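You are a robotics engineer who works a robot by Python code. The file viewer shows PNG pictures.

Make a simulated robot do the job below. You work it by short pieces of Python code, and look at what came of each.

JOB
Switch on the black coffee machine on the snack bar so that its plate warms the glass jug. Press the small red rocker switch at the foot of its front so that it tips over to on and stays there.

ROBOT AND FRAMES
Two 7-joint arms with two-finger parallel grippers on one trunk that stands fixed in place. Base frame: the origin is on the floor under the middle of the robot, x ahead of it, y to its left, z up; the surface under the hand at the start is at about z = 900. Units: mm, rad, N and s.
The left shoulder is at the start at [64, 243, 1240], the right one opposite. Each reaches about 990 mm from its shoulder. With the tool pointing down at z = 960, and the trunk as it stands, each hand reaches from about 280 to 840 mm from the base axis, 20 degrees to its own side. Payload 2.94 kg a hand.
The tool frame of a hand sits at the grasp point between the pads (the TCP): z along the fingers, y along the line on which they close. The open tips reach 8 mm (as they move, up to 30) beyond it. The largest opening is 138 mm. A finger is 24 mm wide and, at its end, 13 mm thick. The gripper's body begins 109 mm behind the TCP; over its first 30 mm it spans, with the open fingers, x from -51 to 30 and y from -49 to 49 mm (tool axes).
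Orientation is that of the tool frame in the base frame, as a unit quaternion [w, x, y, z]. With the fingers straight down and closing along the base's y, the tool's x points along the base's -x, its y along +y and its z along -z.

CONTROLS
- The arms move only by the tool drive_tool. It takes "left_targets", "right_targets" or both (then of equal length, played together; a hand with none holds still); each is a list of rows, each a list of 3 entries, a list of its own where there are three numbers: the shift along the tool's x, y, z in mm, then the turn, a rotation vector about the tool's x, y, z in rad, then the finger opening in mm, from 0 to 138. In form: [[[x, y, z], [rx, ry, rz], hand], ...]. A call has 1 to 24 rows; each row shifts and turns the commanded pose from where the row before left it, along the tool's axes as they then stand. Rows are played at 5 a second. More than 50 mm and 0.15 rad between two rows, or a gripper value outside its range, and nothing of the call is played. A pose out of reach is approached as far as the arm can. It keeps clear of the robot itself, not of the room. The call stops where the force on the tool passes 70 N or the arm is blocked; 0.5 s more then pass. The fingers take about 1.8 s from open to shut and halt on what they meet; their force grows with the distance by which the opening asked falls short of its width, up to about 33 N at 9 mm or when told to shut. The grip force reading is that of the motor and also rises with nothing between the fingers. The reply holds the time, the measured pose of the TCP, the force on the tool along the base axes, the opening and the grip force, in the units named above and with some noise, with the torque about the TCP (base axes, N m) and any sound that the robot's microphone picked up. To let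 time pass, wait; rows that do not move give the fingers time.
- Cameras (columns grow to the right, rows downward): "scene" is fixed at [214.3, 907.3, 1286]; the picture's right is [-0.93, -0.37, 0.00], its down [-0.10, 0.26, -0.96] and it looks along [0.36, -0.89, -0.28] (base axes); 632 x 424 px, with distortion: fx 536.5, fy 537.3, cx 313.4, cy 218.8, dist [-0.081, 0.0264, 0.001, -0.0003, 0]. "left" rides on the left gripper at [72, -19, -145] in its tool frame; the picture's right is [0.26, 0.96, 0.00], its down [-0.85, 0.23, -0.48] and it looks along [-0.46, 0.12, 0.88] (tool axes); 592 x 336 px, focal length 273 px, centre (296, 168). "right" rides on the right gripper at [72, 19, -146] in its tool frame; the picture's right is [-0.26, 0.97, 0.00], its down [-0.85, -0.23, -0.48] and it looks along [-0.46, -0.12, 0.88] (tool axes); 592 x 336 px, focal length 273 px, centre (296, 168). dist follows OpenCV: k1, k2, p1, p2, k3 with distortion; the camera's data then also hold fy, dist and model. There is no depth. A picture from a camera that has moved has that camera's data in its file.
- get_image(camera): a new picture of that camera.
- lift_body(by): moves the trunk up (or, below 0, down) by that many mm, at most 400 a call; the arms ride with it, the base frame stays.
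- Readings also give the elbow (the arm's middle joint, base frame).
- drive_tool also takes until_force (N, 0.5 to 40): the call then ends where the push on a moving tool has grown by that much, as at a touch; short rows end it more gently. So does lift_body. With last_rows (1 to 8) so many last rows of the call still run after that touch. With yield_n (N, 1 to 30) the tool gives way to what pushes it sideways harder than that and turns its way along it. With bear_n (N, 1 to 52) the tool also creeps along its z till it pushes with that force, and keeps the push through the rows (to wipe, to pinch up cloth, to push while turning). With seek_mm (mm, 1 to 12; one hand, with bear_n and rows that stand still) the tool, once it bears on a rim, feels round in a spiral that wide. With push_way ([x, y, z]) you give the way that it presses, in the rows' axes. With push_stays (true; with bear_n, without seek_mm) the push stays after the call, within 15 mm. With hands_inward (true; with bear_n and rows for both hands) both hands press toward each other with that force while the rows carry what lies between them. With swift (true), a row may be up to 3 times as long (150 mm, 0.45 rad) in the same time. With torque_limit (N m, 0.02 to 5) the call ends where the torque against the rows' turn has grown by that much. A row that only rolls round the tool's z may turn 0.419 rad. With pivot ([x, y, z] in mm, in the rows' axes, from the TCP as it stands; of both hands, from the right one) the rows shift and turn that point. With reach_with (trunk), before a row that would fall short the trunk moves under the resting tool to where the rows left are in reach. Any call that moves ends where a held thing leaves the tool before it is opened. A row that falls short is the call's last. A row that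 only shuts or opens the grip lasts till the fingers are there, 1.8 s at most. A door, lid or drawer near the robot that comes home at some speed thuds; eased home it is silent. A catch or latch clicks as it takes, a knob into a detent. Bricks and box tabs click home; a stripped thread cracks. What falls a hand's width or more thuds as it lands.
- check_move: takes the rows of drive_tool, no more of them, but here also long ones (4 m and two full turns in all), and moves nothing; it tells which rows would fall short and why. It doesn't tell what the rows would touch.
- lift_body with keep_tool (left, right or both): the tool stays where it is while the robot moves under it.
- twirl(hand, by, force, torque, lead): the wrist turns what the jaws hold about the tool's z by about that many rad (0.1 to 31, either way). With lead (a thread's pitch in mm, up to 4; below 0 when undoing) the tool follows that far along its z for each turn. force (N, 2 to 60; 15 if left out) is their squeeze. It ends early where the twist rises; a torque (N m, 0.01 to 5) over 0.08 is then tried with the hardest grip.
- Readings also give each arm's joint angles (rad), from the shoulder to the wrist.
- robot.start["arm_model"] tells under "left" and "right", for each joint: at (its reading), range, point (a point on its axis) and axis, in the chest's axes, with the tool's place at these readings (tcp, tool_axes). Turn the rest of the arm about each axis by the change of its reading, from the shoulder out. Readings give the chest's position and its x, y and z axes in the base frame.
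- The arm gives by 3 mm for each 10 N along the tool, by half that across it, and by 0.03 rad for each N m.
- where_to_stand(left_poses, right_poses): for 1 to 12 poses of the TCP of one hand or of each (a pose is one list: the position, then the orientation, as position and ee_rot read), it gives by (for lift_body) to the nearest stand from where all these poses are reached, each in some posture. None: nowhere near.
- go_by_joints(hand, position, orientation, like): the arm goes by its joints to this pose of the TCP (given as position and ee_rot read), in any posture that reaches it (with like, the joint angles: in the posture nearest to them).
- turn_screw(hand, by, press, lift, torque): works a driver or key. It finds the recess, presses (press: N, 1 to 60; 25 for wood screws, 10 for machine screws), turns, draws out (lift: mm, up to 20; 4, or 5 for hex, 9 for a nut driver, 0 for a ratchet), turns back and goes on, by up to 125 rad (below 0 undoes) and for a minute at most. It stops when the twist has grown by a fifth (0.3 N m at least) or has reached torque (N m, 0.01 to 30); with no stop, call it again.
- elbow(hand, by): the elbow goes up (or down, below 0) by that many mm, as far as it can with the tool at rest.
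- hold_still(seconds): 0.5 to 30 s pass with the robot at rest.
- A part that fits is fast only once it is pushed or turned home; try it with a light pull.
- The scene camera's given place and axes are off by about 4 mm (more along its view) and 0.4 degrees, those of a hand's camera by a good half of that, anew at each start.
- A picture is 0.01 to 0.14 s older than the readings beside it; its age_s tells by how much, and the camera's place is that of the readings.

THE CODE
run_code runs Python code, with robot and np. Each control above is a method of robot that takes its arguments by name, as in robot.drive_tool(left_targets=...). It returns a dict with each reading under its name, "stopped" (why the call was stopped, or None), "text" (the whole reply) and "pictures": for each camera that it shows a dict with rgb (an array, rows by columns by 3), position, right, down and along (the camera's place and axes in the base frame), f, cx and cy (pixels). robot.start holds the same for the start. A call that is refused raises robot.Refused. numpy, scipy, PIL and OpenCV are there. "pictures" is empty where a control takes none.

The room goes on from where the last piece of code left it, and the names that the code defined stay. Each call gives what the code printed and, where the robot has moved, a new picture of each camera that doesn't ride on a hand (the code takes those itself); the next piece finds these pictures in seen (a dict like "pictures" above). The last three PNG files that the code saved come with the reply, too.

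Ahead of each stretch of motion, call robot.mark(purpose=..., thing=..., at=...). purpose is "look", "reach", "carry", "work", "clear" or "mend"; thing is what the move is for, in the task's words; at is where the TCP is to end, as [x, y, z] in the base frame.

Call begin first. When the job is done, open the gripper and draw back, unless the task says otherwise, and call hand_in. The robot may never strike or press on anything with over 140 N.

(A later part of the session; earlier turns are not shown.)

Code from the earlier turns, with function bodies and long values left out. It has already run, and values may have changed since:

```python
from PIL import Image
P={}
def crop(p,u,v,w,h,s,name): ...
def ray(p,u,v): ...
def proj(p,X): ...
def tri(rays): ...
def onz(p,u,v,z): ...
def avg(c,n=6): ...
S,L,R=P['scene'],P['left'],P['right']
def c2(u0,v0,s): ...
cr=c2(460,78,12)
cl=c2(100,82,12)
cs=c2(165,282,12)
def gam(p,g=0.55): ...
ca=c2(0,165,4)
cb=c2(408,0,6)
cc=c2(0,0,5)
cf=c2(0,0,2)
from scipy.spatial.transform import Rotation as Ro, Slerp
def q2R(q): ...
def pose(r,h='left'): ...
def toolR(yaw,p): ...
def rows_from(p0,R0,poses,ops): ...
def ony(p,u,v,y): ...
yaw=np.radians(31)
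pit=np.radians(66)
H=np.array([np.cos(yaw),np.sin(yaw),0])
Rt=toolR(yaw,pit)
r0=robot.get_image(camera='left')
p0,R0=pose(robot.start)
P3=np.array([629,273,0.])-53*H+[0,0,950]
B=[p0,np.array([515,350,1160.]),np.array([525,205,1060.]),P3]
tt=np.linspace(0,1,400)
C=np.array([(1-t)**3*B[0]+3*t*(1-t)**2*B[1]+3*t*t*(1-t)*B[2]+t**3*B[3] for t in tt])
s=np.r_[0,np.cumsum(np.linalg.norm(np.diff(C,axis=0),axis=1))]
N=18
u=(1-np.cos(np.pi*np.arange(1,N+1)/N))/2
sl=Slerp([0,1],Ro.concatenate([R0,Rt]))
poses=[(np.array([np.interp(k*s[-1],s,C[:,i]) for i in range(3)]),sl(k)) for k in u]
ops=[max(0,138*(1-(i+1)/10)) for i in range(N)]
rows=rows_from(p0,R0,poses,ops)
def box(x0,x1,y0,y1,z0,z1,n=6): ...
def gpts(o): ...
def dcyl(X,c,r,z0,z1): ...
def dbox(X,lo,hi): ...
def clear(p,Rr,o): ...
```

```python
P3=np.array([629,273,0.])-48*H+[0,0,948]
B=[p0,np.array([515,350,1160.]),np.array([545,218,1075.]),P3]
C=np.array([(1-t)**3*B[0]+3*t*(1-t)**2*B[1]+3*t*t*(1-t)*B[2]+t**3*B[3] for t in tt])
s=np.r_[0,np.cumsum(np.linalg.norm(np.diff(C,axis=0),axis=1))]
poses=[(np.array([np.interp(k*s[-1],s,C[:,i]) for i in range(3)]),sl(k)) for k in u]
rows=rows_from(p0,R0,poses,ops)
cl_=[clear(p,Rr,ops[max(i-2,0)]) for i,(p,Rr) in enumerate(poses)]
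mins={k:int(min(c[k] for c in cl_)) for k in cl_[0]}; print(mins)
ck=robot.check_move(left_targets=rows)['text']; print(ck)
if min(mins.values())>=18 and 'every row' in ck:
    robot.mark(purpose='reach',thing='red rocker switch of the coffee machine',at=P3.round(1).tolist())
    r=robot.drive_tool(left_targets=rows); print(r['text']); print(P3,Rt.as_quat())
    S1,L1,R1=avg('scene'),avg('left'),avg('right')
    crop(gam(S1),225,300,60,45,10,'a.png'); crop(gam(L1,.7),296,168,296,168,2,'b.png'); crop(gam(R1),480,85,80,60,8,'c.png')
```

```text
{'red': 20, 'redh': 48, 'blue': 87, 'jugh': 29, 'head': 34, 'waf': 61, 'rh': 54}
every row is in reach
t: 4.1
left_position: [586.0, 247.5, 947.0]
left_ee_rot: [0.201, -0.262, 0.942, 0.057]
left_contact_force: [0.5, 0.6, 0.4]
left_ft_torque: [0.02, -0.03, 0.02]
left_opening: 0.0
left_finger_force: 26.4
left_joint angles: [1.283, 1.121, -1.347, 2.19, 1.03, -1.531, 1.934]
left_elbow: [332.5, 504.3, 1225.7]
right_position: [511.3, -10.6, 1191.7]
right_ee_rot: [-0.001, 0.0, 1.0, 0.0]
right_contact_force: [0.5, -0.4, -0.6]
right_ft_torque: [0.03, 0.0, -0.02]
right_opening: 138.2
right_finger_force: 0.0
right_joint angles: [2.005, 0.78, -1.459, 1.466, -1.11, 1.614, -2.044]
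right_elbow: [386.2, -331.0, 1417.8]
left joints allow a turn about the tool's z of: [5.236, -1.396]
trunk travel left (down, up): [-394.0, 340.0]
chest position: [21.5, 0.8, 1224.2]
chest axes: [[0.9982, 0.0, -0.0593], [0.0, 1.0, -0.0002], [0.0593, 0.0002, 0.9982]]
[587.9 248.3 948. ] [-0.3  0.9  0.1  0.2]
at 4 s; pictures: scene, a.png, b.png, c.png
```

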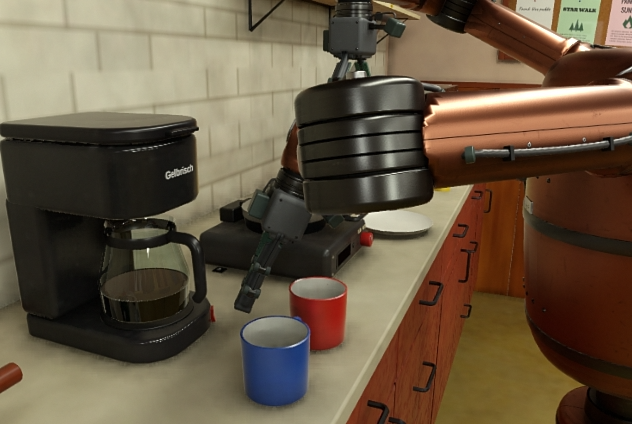

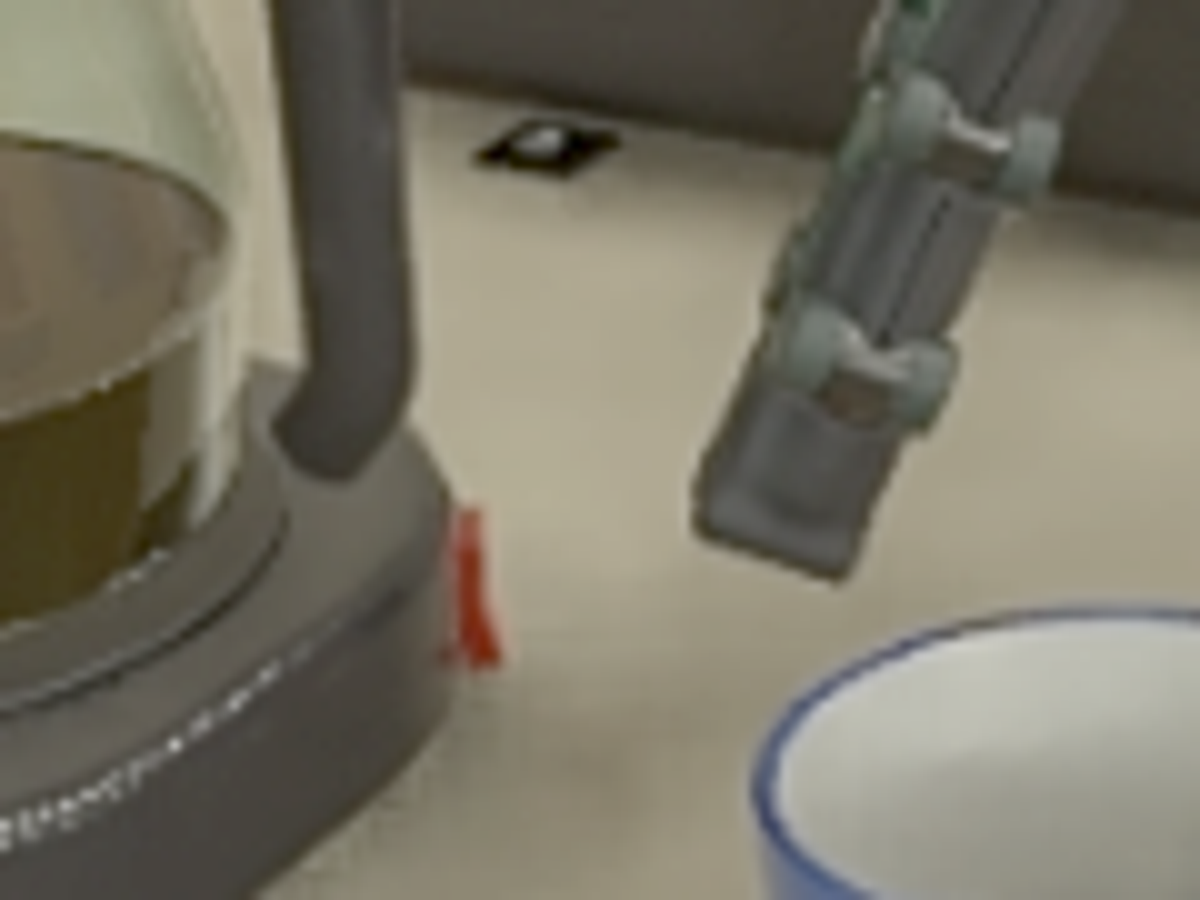

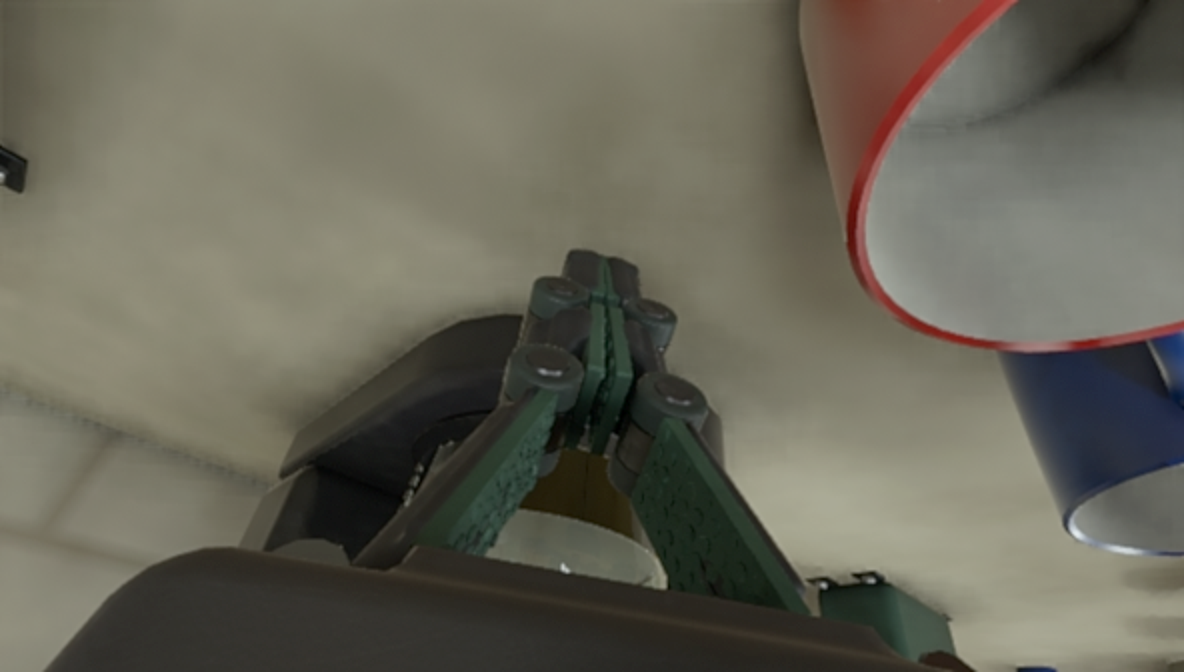

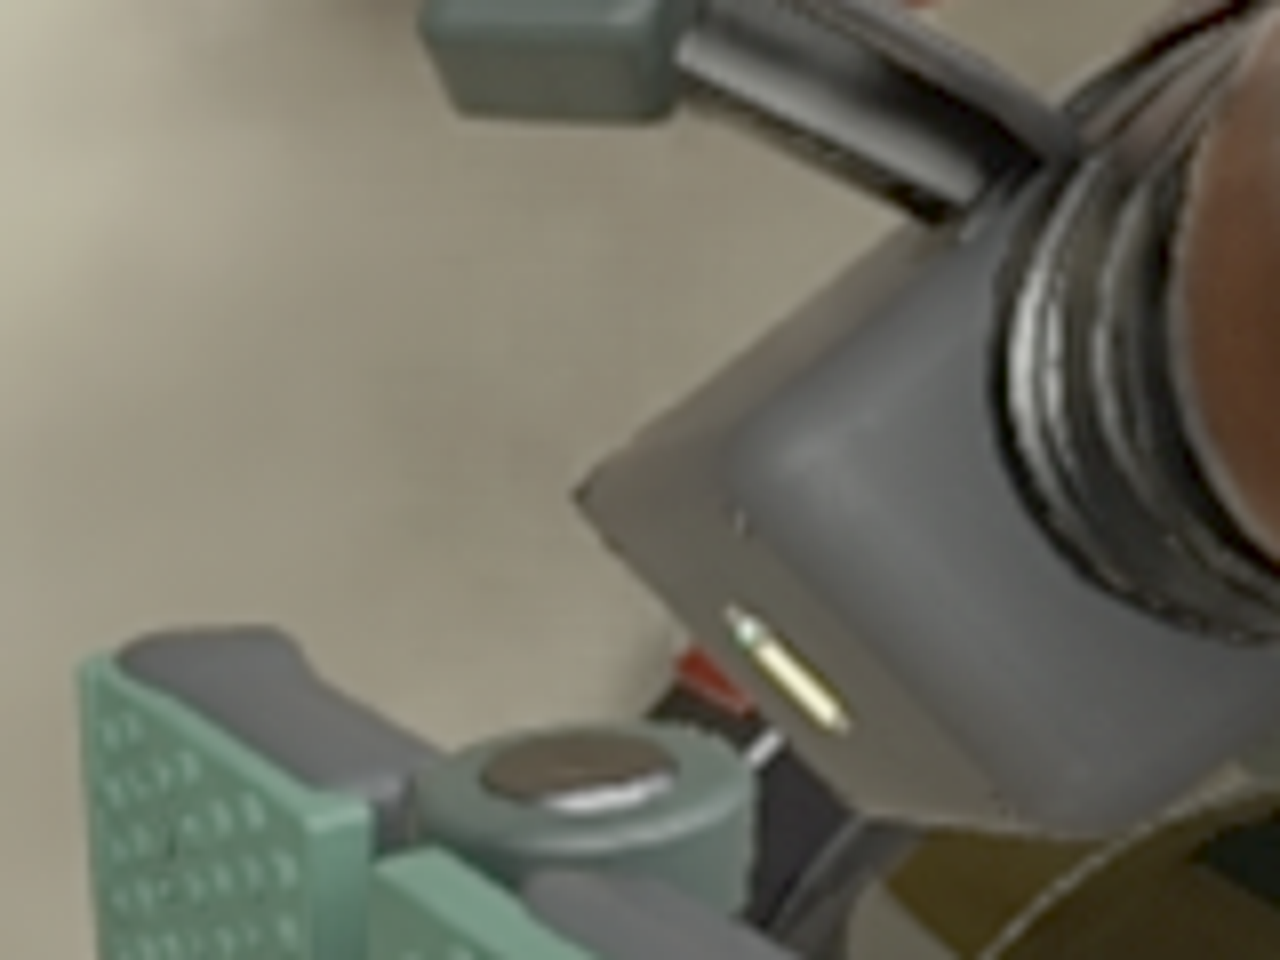

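```python
p1,Rm=pose(r)
def toolplane(p,u,v,ax,val):
    o,d=ray(p,u,v); o=Rm.inv().apply(o-p1); d=Rm.inv().apply(d); return o+d*(val-o[ax])/d[ax]
cA=c2(165,255,10)
for q in [(692,530),(845,585),(692,480)]:
    print(q,[toolplane(S1,*cA(*q),1,y) for y in (12,0,-12)])
for q in [(570,249),(604,256),(638,263)]: print(q,toolplane(L1,*cf(*q),0,12))
print('switch in L',2*proj(L1,[629,273,912]),2*proj(L1,[632,274,931]))
# switch corners in scene at assumed lateral positions
Y=np.array([-H[1],H[0],0]); c0=np.array([629,273,0.])
def latplane(p,u,v,l):
    o,d=ray(p,u,v); X=o+d*(l-(o-c0)@Y)/(d@Y); return np.array([(X-c0)@H,l,X[2]])
print('sw bottom near',latplane(S1,*cA(503,668),6.5),'top far',latplane(S1,*cA(482,508),-6.5),'kink',latplane(S1,*cA(486,595),0))
print('tip front near',latplane(S1,*cA(692,530),12),'tip rear near',latplane(S1,*cA(845,585),12), 'tcp',(p1-c0)@H,(p1-c0)@Y)
print('screw2',tri([ray(L,*cc(2,172)),ray(R,*cf(726,199)),ray(L1,*cf(1,172))]))
crop(gam(L1),296,160,70,50,8,'a.png')
crop(S1,228,308,28,20,20,'b.png')
```

```text
(692, 530) [array([-15.8,  12. ,  17.9]), array([-13.5,   0. ,  23. ]), array([-11.2, -12. ,  28.1])]
(845, 585) [array([ 9.2, 12. , 18.5]), array([11.9,  0. , 23.6]), array([ 14.6, -12. ,  28.7])]
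(692, 480) [array([-18.8,  12. ,  10.3]), array([-16.5,   0. ,  15.3]), array([-14.3, -12. ,  20.2])]
(570, 249) [ 12.  -11.6  23. ]
(604, 256) [12.  -0.1 24.7]
(638, 263) [12.  11.8 26.4]
switch in L [572.4 328.3] [562.9 369.8]
sw bottom near [  1.1   6.5 913.6] top far [  3.4  -6.5 934.3] kink [  3.3   0.  922.8]
tip front near [-28.3  12.  937. ] tip rear near [-50.8  12.  926.2] tcp -49.99166484039721 0.28887105322846585
screw2 (array([570.5, 111.5, 963.7]), [23.4, 40.3, 40.9])
at 4 s; pictures: a.png, b.png
```

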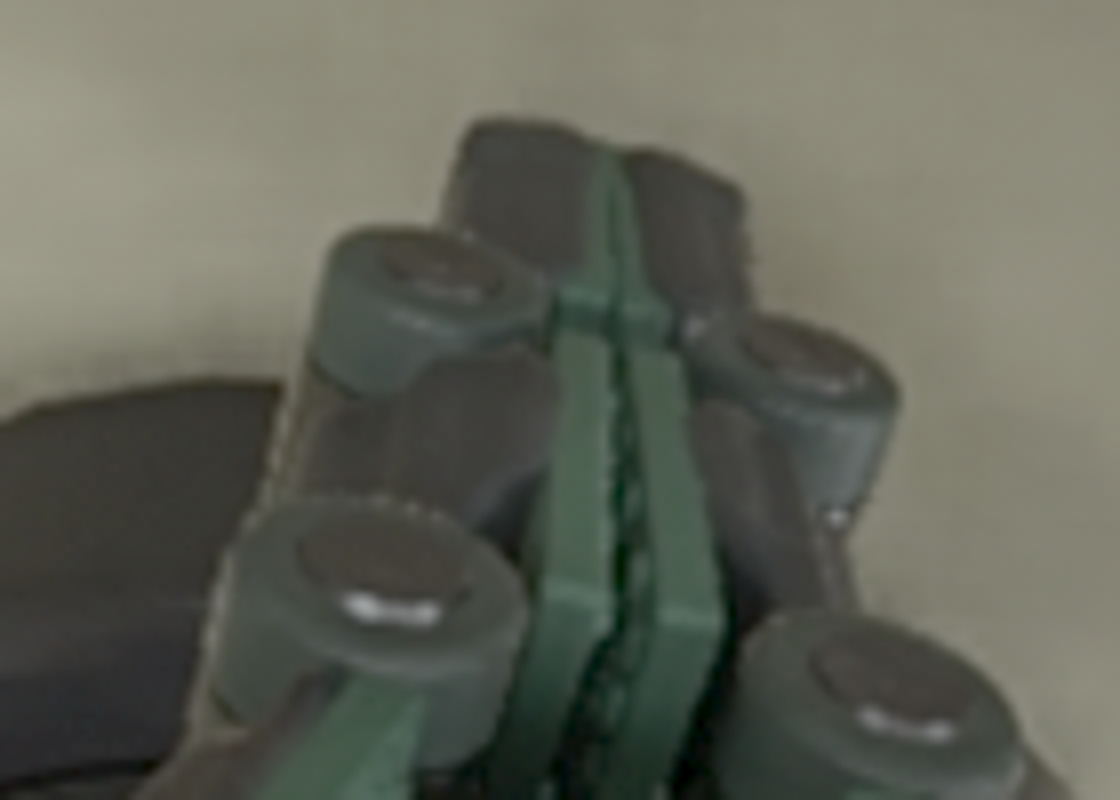

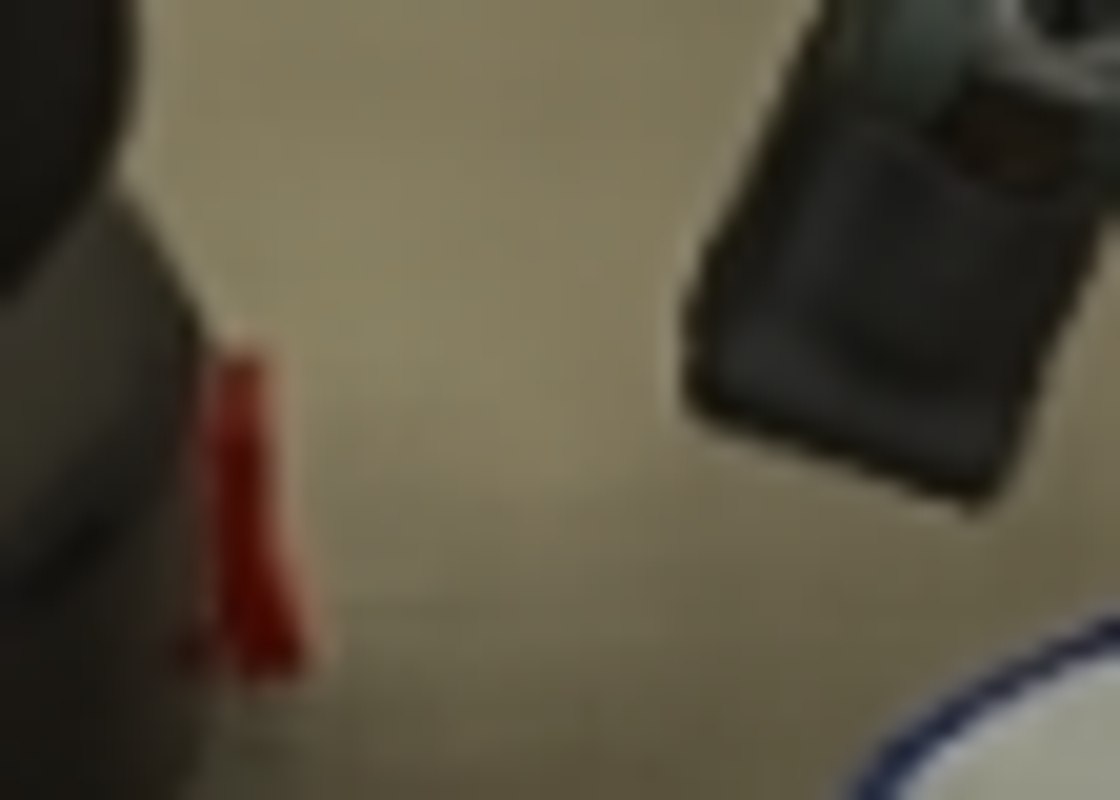

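```python
from PIL import ImageDraw
pr0,Rr0=pose(robot.start,'right')
def overlay(p,pts,u,v,w,h,s):
    im=crop(gam(p),u,v,w,h,s,'t.png'); d=ImageDraw.Draw(im)
    for X in pts:
        q=(proj(p,X)+.5-[u-w,v-h])*s; d.ellipse([q[0]-3,q[1]-3,q[0]+3,q[1]+3],outline='yellow',fill='magenta')
    return im
tp=np.array([[x,y,8] for x in(-12,12) for y in(-69,69)],float)
ims=[overlay(S,p0+R0.apply(tp),115,192,25,20,10),overlay(S,p0+R0.apply(tp),211,160,25,20,10),overlay(S,pr0+Rr0.apply(tp),352,122,25,20,10),
overlay(L,p0+R0.apply(tp),178,126,25,20,10),overlay(L,p0+R0.apply(tp),405,182,25,20,10),overlay(R,pr0+Rr0.apply(tp),185,182,25,20,10),overlay(R,pr0+Rr0.apply(tp),415,126,25,20,10)]
M=Image.new('RGB',(1500,1200))
for i,im in enumerate(ims): M.paste(im,((i%3)*500,(i//3)*400))
import os; os.remove('t.png'); M.save('m.png')
```

```text
at 4 s; pictures: m.png
```

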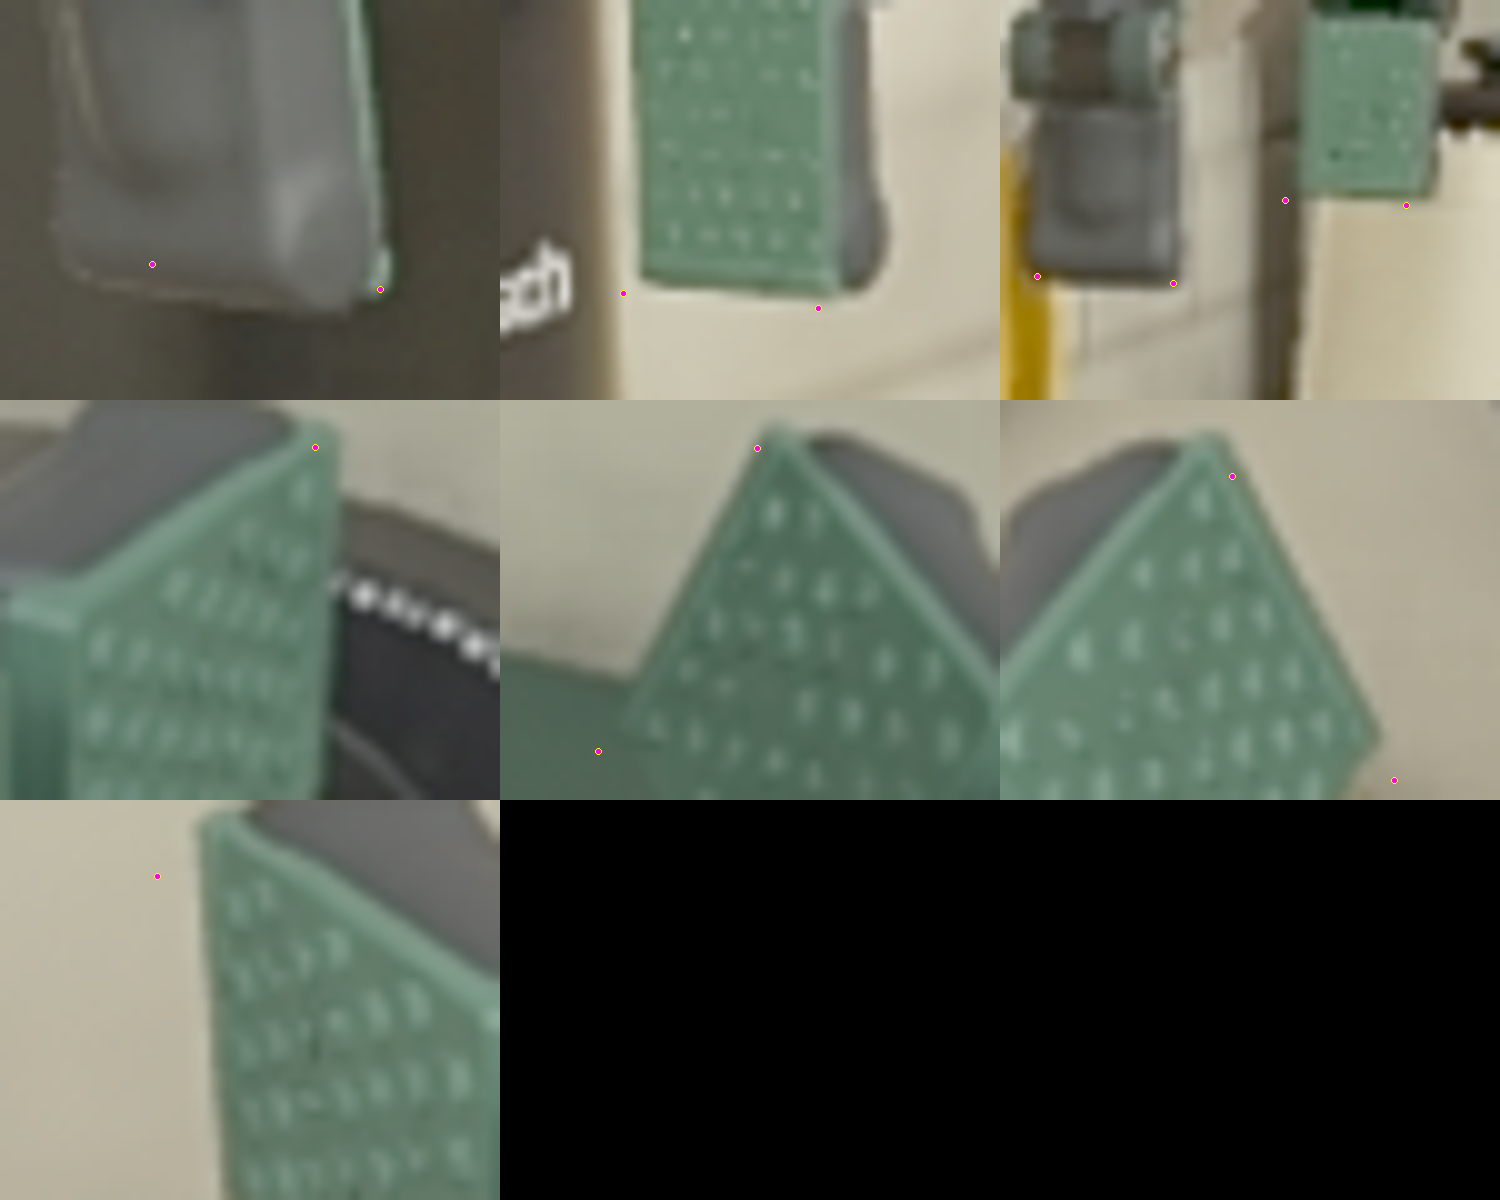

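```python
from scipy.optimize import least_squares
def adj(p,x):
    q=dict(p); A=np.c_[p['right'],p['down'],p['along']]; q['position']=p['position']+A@x[:3]; A=A@Ro.from_rotvec(x[3:]).as_matrix()
    q['right'],q['down'],q['along']=A.T; return q
def m(u,v,i): return lambda x,y:(u-25+(x-(i%3)*500)/10-.5, v-20+(y-(i//3)*400)/10-.5)
def res(x):
    s_,l_,r_,l1=adj(S,x[:6]),adj(L,x[6:12]),adj(R,x[12:18]),adj(L1,x[6:12]); zo,zc=x[18:20]
    a,l,z,w,hh,pr=x[20:26]; sc=x[26:29]; sc2=x[29:32]
    W=lambda da,dl,dz: c0+(a+da)*H+(l+dl)*Y+[0,0,z+dz]
    TL=lambda x_,y_:p0+R0.apply([x_,y_,zo]); TR=lambda x_,y_:pr0+Rr0.apply([x_,y_,zo]); TC=lambda x_,y_:p1+Rm.apply([x_,y_,zc])
    o=[(s_,TL(12,69),m(115,192,0)(390,290)),(s_,TL(-12,-69),m(211,160,1)(640,285)),(s_,TL(12,-69),m(211,160,1)(835,298)),
    (s_,TR(-12,-69),m(352,122,2)(1303,194)),(s_,TR(12,-69),m(352,122,2)(1428,199)),
    (l_,TL(12,-69),m(178,126,3)(338,425)),(l_,TL(12,69),m(405,182,4)(770,422)),(l_,TL(-12,69),m(405,182,4)(618,725)),
    (r_,TR(12,-69),m(185,182,5)(1218,428)),(r_,TR(-12,-69),m(185,182,5)(1383,738)),(r_,TR(12,69),m(415,126,6)(197,822)),
    (s_,TC(-12,10),cA(692,530)),(s_,TC(12,10),cA(845,585)),(l1,TC(12,0),cf(604,256)),
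    (r_,W(-pr,w,-hh),cr(382,288)),(r_,W(-pr,-w,-hh),cr(295,362)),(r_,W(0,-w,hh),cr(400,418)),(r_,W(0,w,hh),cr(495,335)),
    (l_,W(-pr,w,-hh),cl(480,280)),(l_,W(0,-w,hh),cl(325,372)),(s_,W(-pr,w,-hh),cA(502,667)),(s_,W(0,-w,hh),cA(482,508)),
    (s_,sc,cA(540,138)),(l_,sc,cc(107,692)),(r_,sc,cf(753,373)),(l1,sc,cf(1,175)),(l_,sc2,cc(0,172)),(r_,sc2,cf(726,199))]
    e=np.concatenate([(proj(c,X)-np.array(uv))/.7 for c,X,uv in o])
    return np.r_[e,x[:3]/4,x[3:6]/.007,x[6:9]/2.3,x[9:12]/.004,x[12:15]/2.3,x[15:18]/.004,(zo-8)/1,(sc[2]-sc2[2])/.5]
x0=np.r_[np.zeros(18),8,20,2,0,922,6.5,10,3,737,85,904,574,84,904]
f=least_squares(res,x0,x_scale='jac'); sd=np.sqrt(np.diag(np.linalg.inv(f.jac.T@f.jac)))
print(f.x[18:],'\n',sd[18:],'\n',f.fun)
print('front edge',p1+Rm.apply([-12,0,f.x[19]]),'rear edge',p1+Rm.apply([12,0,f.x[19]]))
l1=adj(L1,f.x[6:12]); r_=adj(R,f.x[12:18]); s_=adj(S,f.x[:6]); l_=adj(L,f.x[6:12])
print('bracket corners',tri([ray(l1,*cf(28,160)),ray(s_,*cA(568,178)),ray(l_,*cc(137,667))]),tri([ray(l1,*cf(23,193)),ray(s_,*cA(470,165)),ray(l_,*cc(146,722))]))
```

```text
[  8.2  21.6   3.3  -1.9 919.4   6.5  10.    2.4 738.5  85.  907.3 574.1
  84.5 906.9] 
 [0.8 1.2 0.9 1.  1.3 0.4 0.6 0.9 1.5 0.7 1.2 1.1 1.1 1.3] 
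 [ 0.3 -0.8 -0.5 -0.1 -0.4  0.6 -0.  -0.3 -0.5 -0.1 -0.   0.5 -0.5  0.1
 -1.3  0.3  0.2 -0.  -0.   0.4 -0.9 -0.   1.3  0.6  0.4 -0.   2.1 -0.4
  0.3 -0.3 -0.4 -0.7 -0.2 -0.6  0.1  0.6  0.1  0.4 -0.5  0.  -0.3 -0.3
 -0.3  0.2  0.1  0.4  1.8  0.8  0.6 -0.1 -0.6 -0.8 -0.8 -0.7  1.4  0.8
 -0.2 -1.1 -0.  -1.  -0.  -1.8 -0.2  0.8 -0.4  0.5 -0.6  0.6 -0.8  1.1
  1.4 -0.1  1.7 -0.9  0.2  0.6]
front edge [602.9 257.7 932.2] rear edge [584.1 246.4 922.4]
bracket corners (array([729.2,  90. , 902.5]), [0.3, 0.6, 0.5]) (array([750.7,  89.8, 902.4]), [0.5, 0.8, 1.0])
at 4 s; pictures: none, as the robot has not moved
```

```python
E=np.array([-12,0,21.6])
R2=toolR(np.radians(35),np.radians(67.5))
SW=lambda a,z: c0+a*H-1.9*Y+[0,0,z]
pp=SW(5,913.5)-R2.apply(E); X=pp+R2.apply(box(-51,30,-49,49,-200,-109,12))
print('at press: jug handle',dbox(X,[602,318,960],[660,342,1072]),'head',dbox(X,[628,270,1095],[880,420,1225]))
e0=p1+Rm.apply(E); e1=SW(-9,914); ec=SW(-22,915)
sl2=Slerp([0,1],Ro.concatenate([Rm,R2]))
ts=np.arange(1,8)/7
poses=[(((1-t)**2*e0+2*t*(1-t)*ec+t*t*e1)-sl2(t).apply(E),sl2(t)) for t in ts]
robot.mark(purpose='reach',thing='red rocker switch of the coffee machine',at=poses[-1][0].round(1).tolist())
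r=robot.drive_tool(left_targets=rows_from(p1,Rm,poses,[0]*7),until_force=5); print(r['text'])
p2,Rm2=pose(r); e=p2+Rm2.apply(E); print('edge',(e-c0)@H,(e-c0)@Y,e[2])
S2,L2=avg('scene'),avg('left')
crop(gam(S2,.7),220,310,28,20,20,'a.png'); crop(gam(L2),296,160,100,70,6,'b.png')
```

```text
at press: jug handle 13.955321678649403 head 24.020727731451558
t: 5.9
left_position: [607.4, 254.9, 931.8]
left_ee_rot: [0.184, -0.295, 0.936, 0.055]
left_contact_force: [-0.5, -0.2, 0.3]
left_ft_torque: [0.01, 0.04, 0.0]
left_opening: 0.0
left_finger_force: 26.4
left_joint angles: [1.265, 1.087, -1.342, 2.084, 1.051, -1.503, 1.93]
left_elbow: [337.1, 499.7, 1215.2]
right_position: [511.4, -10.6, 1191.6]
right_ee_rot: [-0.001, 0.0, 1.0, 0.0]
right_contact_force: [0.7, -0.3, 0.3]
right_ft_torque: [0.02, -0.03, -0.01]
right_opening: 138.2
right_finger_force: 0.1
right_joint angles: [2.005, 0.78, -1.459, 1.466, -1.11, 1.614, -2.044]
right_elbow: [386.2, -331.0, 1417.8]
left joints allow a turn about the tool's z of: [5.236, -1.396]
trunk travel left (down, up): [-394.0, 340.0]
chest position: [21.7, 0.7, 1224.2]
chest axes: [[0.9982, 0.0, -0.0595], [0.0, 1.0, -0.0002], [0.0595, 0.0002, 0.9982]]
edge -8.62006852453629 -3.158690730423908 916.316022967954
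at 6 s; pictures: scene, a.png, b.png
```

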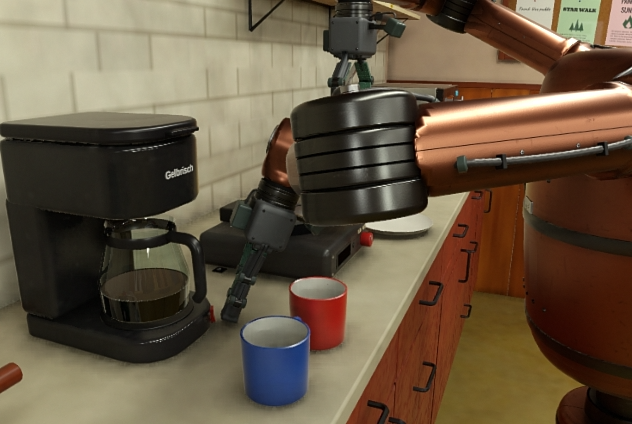

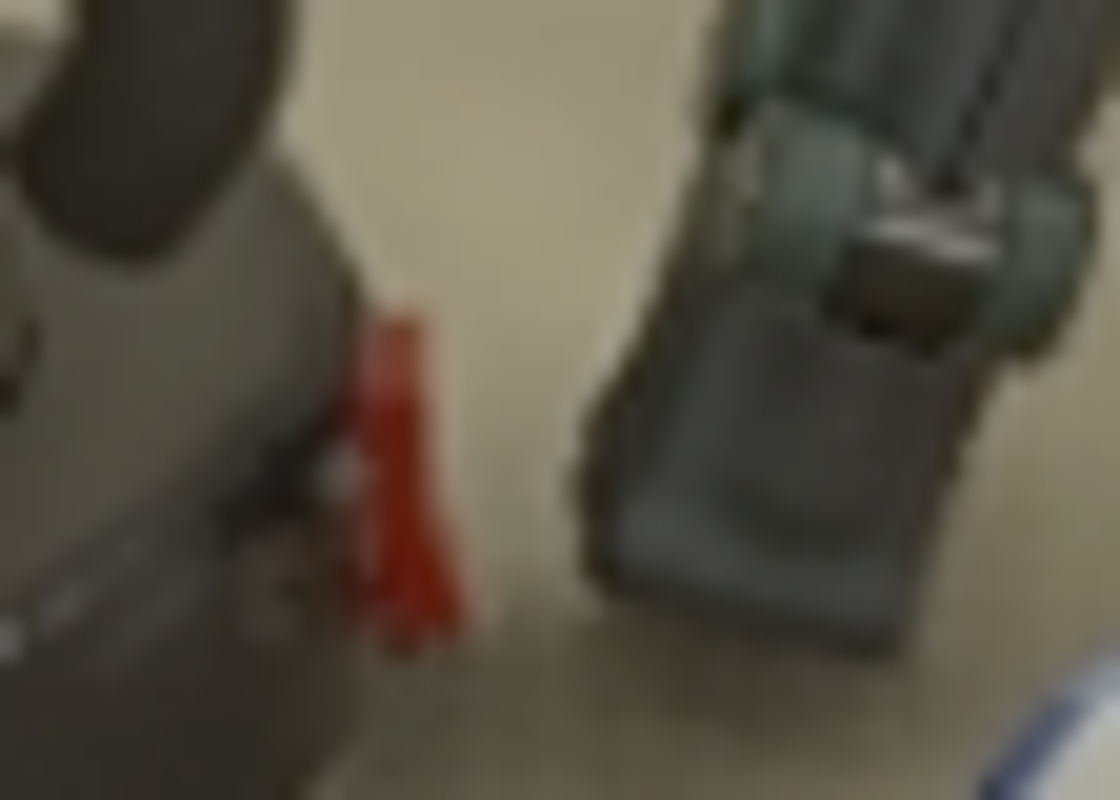

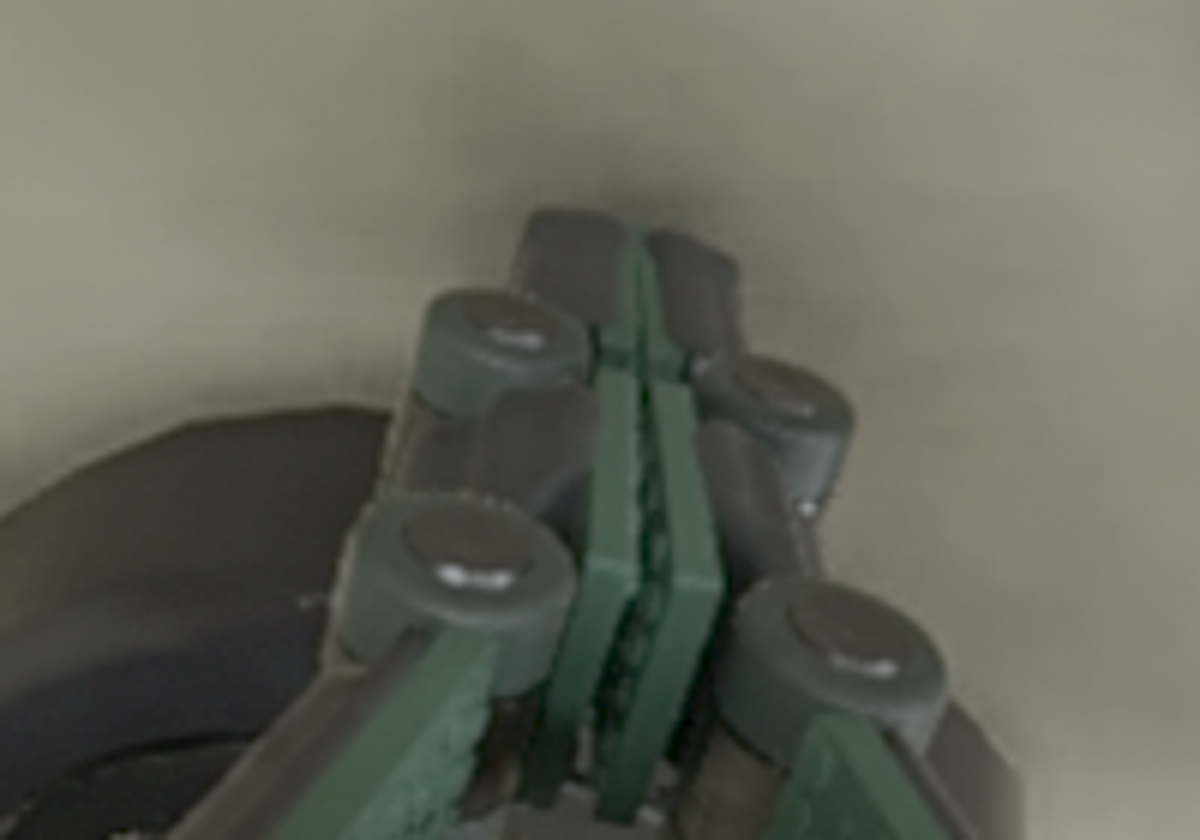

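```python
ds=[2.5*H+.4*Y+[0,0,-1.5],2.2*H+.4*Y+[0,0,-1.0],1.8*H+.3*Y+[0,0,-.5],1.4*H,1.0*H]+[0.7*H]*12
poses=[(p2+d,Rm2) for d in np.cumsum(ds,0)]
robot.mark(purpose='work',thing='red rocker switch of the coffee machine',at=(p2+14*H+Y+[0,0,-3]).round(1).tolist())
r=robot.drive_tool(left_targets=rows_from(p2,Rm2,poses,[0]*len(poses)),until_force=7); print(r['text'])
p3,Rm3=pose(r); e=p3+Rm3.apply(E); print('edge',(e-c0)@H,(e-c0)@Y,e[2])
S3,L3=avg('scene',3),avg('left',2)
crop(gam(S3,.7),220,310,28,20,20,'a.png'); crop(gam(L3),296,160,100,70,6,'b.png')
```

```text
t: 8.6
left_position: [615.5, 261.4, 928.8]
left_ee_rot: [0.183, -0.294, 0.937, 0.052]
left_contact_force: [-0.7, -3.2, 1.7]
left_ft_torque: [-0.04, 0.03, -0.04]
left_opening: 0.0
left_finger_force: 26.8
left_joint angles: [1.258, 1.093, -1.335, 2.058, 1.054, -1.484, 1.897]
left_elbow: [333.7, 502.0, 1216.8]
right_position: [511.0, -11.1, 1191.6]
right_ee_rot: [-0.001, 0.0, 1.0, 0.0]
right_contact_force: [0.1, 0.1, 0.3]
right_ft_torque: [0.0, 0.03, 0.02]
right_opening: 138.2
right_finger_force: 0.0
right_joint angles: [2.005, 0.78, -1.459, 1.466, -1.11, 1.614, -2.044]
right_elbow: [386.2, -331.0, 1417.8]
left joints allow a turn about the tool's z of: [5.061, -1.571]
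trunk travel left (down, up): [-395.0, 339.0]
chest position: [21.4, 0.4, 1224.2]
chest axes: [[0.9982, 0.0, -0.0592], [0.0, 1.0, 0.0001], [0.0592, -0.0001, 0.9982]]
heard: click
stopped in row 11 (left hand): the force on the tool changed by as much as was asked; the commanded pose now lies on the row's line, as far along as the tool got
edge 1.6194971373075364 -1.8996913726245463 913.2421404000407
at 9 s; pictures: scene, a.png, b.png
```

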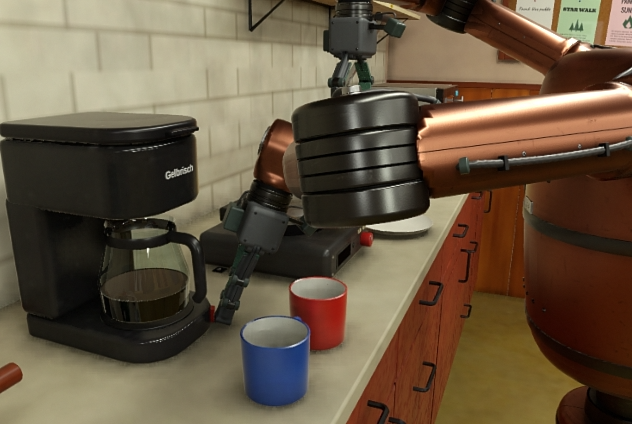

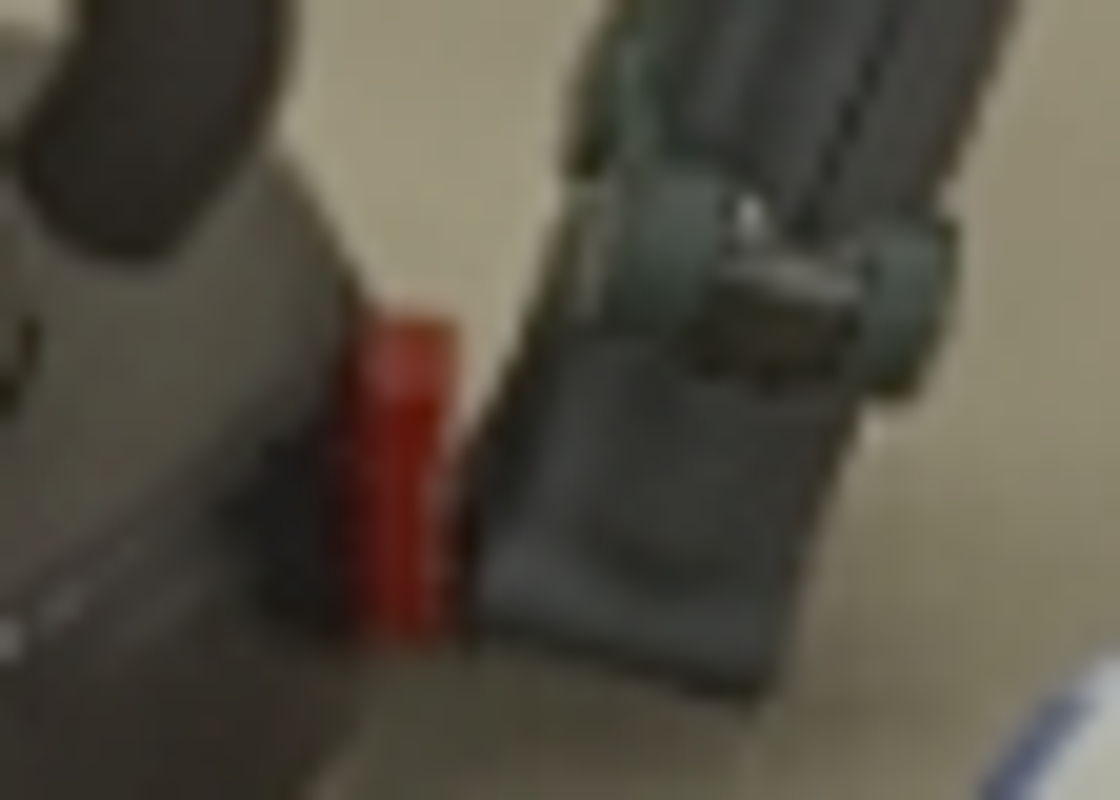

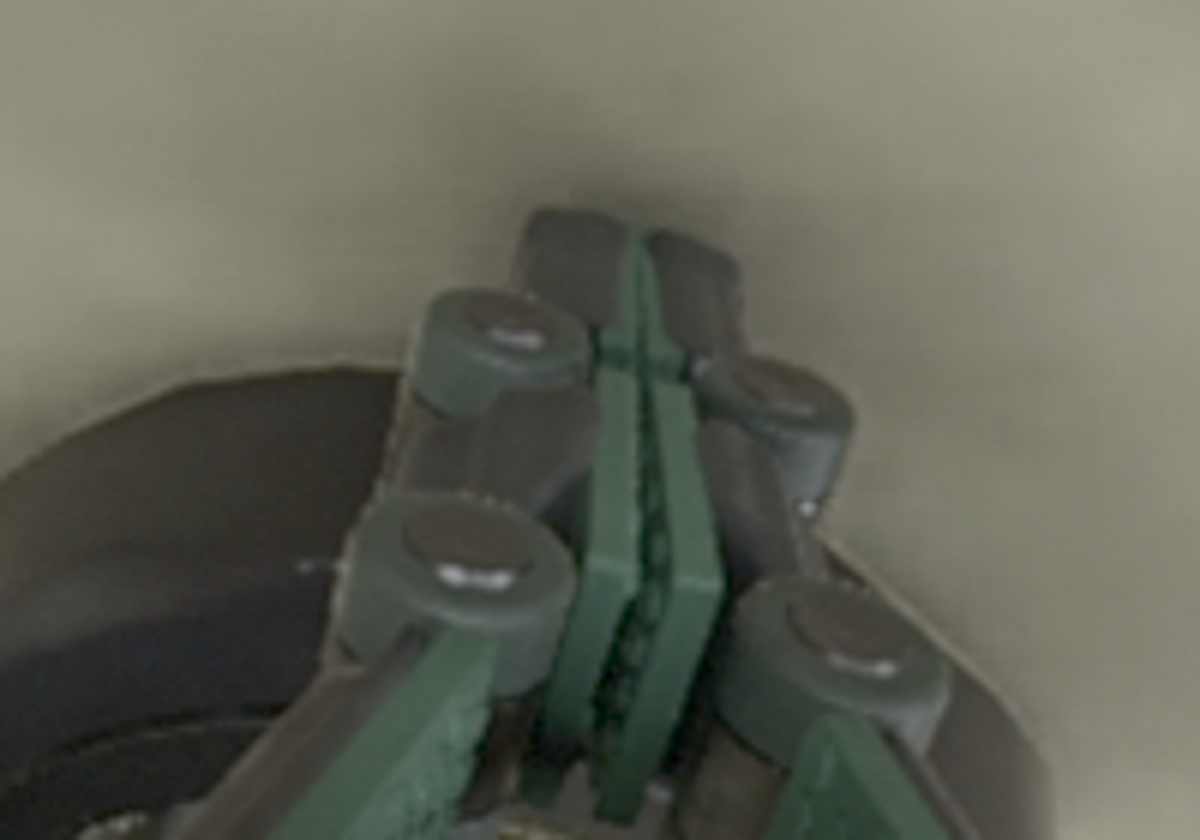

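```python
Pe=np.array([535,262,1120.])
B=[p3,p3-50*H+[0,0,8],np.array([550,232,1010.]),Pe]
C=np.array([(1-t)**3*B[0]+3*t*(1-t)**2*B[1]+3*t*t*(1-t)*B[2]+t**3*B[3] for t in tt])
s=np.r_[0,np.cumsum(np.linalg.norm(np.diff(C,axis=0),axis=1))]
N=16; u=(1-np.cos(np.pi*np.arange(1,N+1)/N))/2
poses=[(np.array([np.interp(k*s[-1],s,C[:,i]) for i in range(3)]),Rm3) for k in u]
ops=[float(np.clip(138*(i-6)/9,0,138)) for i in range(N)]
cl_=[clear(p,Rr,ops[i]) for i,(p,Rr) in enumerate(poses)]
for (p,_),c,o in zip(poses,cl_,ops): print(p,int(o),{k:int(v) for k,v in c.items()})
rows=rows_from(p3,Rm3,poses,ops); ck=robot.check_move(left_targets=rows)['text']; print(ck)
if min(min(c.values()) for c in cl_[3:])>=18 and 'every row' in ck:
    robot.mark(purpose='clear',thing='red rocker switch of the coffee machine',at=Pe.tolist())
    r=robot.drive_tool(left_targets=rows); print(r['text'])
    S4,L4,R4=avg('scene',4),avg('left',2),avg('right',4)
    M=Image.new('RGB',(1344,960))
    for i,(p,uv) in enumerate([(S,(212,312)),(S4,(212,312)),(R,(495,108)),(R4,(495,108))]): M.paste(crop(gam(p,.7),*uv,28,20,12,'a.png'),((i%2)*672,(i//2)*480))
    M.save('a.png'); crop(gam(L4,.7),296,168,296,168,2,'b.png')
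```

```text
[613.7 260.3 929.2] 0 {'red': 30, 'redh': 36, 'blue': 100, 'jugh': 8, 'head': 14, 'waf': 65, 'rh': 87}
[608.4 257.2 930.8] 0 {'red': 29, 'redh': 36, 'blue': 100, 'jugh': 13, 'head': 20, 'waf': 62, 'rh': 83}
[600.1 252.7 934.9] 0 {'red': 27, 'redh': 40, 'blue': 99, 'jugh': 22, 'head': 24, 'waf': 59, 'rh': 77}
[590.1 247.8 943.1] 0 {'red': 19, 'redh': 49, 'blue': 97, 'jugh': 30, 'head': 32, 'waf': 56, 'rh': 68}
[579.9 243.8 955.9] 0 {'red': 13, 'redh': 61, 'blue': 95, 'jugh': 40, 'head': 35, 'waf': 56, 'rh': 57}
[570.6 241.4 972.6] 0 {'red': 10, 'redh': 63, 'blue': 92, 'jugh': 49, 'head': 41, 'waf': 64, 'rh': 47}
[562.6 240.8 991.9] 0 {'red': 10, 'redh': 64, 'blue': 89, 'jugh': 56, 'head': 48, 'waf': 79, 'rh': 44}
[ 556.   241.8 1012.6] 15 {'red': 24, 'redh': 67, 'blue': 90, 'jugh': 56, 'head': 53, 'waf': 98, 'rh': 45}
[ 550.5  244.  1033.5] 30 {'red': 28, 'redh': 78, 'blue': 95, 'jugh': 56, 'head': 57, 'waf': 118, 'rh': 47}
[ 546.   247.1 1053.7] 46 {'red': 37, 'redh': 85, 'blue': 94, 'jugh': 58, 'head': 58, 'waf': 126, 'rh': 51}
[ 542.4  250.6 1072.4] 61 {'red': 52, 'redh': 94, 'blue': 91, 'jugh': 59, 'head': 56, 'waf': 130, 'rh': 55}
[ 539.7  254.1 1088.7] 76 {'red': 68, 'redh': 105, 'blue': 92, 'jugh': 60, 'head': 53, 'waf': 135, 'rh': 59}
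[ 537.6  257.3 1102. ] 92 {'red': 81, 'redh': 116, 'blue': 95, 'jugh': 59, 'head': 49, 'waf': 140, 'rh': 63}
[ 536.1  259.8 1111.9] 107 {'red': 91, 'redh': 124, 'blue': 98, 'jugh': 59, 'head': 48, 'waf': 144, 'rh': 66}
[ 535.3  261.4 1117.9] 122 {'red': 97, 'redh': 129, 'blue': 100, 'jugh': 60, 'head': 48, 'waf': 144, 'rh': 65}
[ 535.  262. 1120.] 138 {'red': 99, 'redh': 131, 'blue': 100, 'jugh': 61, 'head': 49, 'waf': 140, 'rh': 59}
every row is in reach
at 9 s; pictures: scene
```

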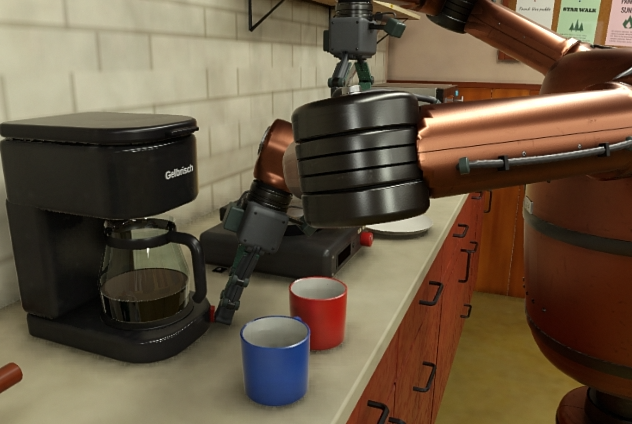

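```python
Pe=np.array([538,262,1120.])
B=[p3,p3-36*H+[0,0,6],np.array([575,238,1020.]),Pe]
C=np.array([(1-t)**3*B[0]+3*t*(1-t)**2*B[1]+3*t*t*(1-t)*B[2]+t**3*B[3] for t in tt])
s=np.r_[0,np.cumsum(np.linalg.norm(np.diff(C,axis=0),axis=1))]
poses=[(np.array([np.interp(k*s[-1],s,C[:,i]) for i in range(3)]),Rm3) for k in u]
cl_=[clear(p,Rr,ops[i]) for i,(p,Rr) in enumerate(poses)]
print({k:int(min(c[k] for c in cl_[3:])) for k in cl_[0]})
rows=rows_from(p3,Rm3,poses,ops); ck=robot.check_move(left_targets=rows)['text']; print(ck)
if min(min(c.values()) for c in cl_[3:])>=18 and 'every row' in ck:
    robot.mark(purpose='clear',thing='red rocker switch of the coffee machine',at=Pe.tolist())
    r=robot.drive_tool(left_targets=rows); print(r['text'])
    S4,L4,R4=avg('scene',4),avg('left',2),avg('right',4)
    M=Image.new('RGB',(1344,960))
    for i,(p,uv) in enumerate([(S,(212,312)),(S4,(212,312)),(R,(495,108)),(R4,(495,108))]): M.paste(crop(gam(p,.7),*uv,28,20,12,'a.png'),((i%2)*672,(i//2)*480))
    M.save('a.png'); crop(gam(L4,.7),296,168,296,168,2,'b.png')
```

```text
{'red': 24, 'redh': 54, 'blue': 93, 'jugh': 25, 'head': 26, 'waf': 59, 'rh': 44}
every row is in reach
t: 12.0
left_position: [536.1, 259.3, 1118.5]
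left_ee_rot: [0.187, -0.297, 0.935, 0.056]
left_contact_force: [0.0, 0.7, -0.1]
left_ft_torque: [-0.02, 0.02, 0.02]
left_opening: 138.2
left_finger_force: 0.2
left_joint angles: [1.506, 1.285, -1.093, 2.321, 1.477, -1.749, 1.96]
left_elbow: [301.5, 524.5, 1313.8]
right_position: [511.1, -10.9, 1191.6]
right_ee_rot: [-0.001, 0.0, 1.0, 0.0]
right_contact_force: [0.1, 0.0, 0.6]
right_ft_torque: [0.0, -0.03, -0.02]
right_opening: 138.2
right_finger_force: 0.1
right_joint angles: [2.005, 0.78, -1.459, 1.466, -1.11, 1.614, -2.044]
right_elbow: [386.2, -331.0, 1417.8]
left joints allow a turn about the tool's z of: [4.887, -1.047]
trunk travel left (down, up): [-395.0, 339.0]
chest position: [21.5, 0.6, 1224.1]
chest axes: [[0.9982, 0.0, -0.0593], [0.0, 1.0, -0.0001], [0.0593, 0.0001, 0.9982]]
at 12 s; pictures: scene, a.png, b.png
```

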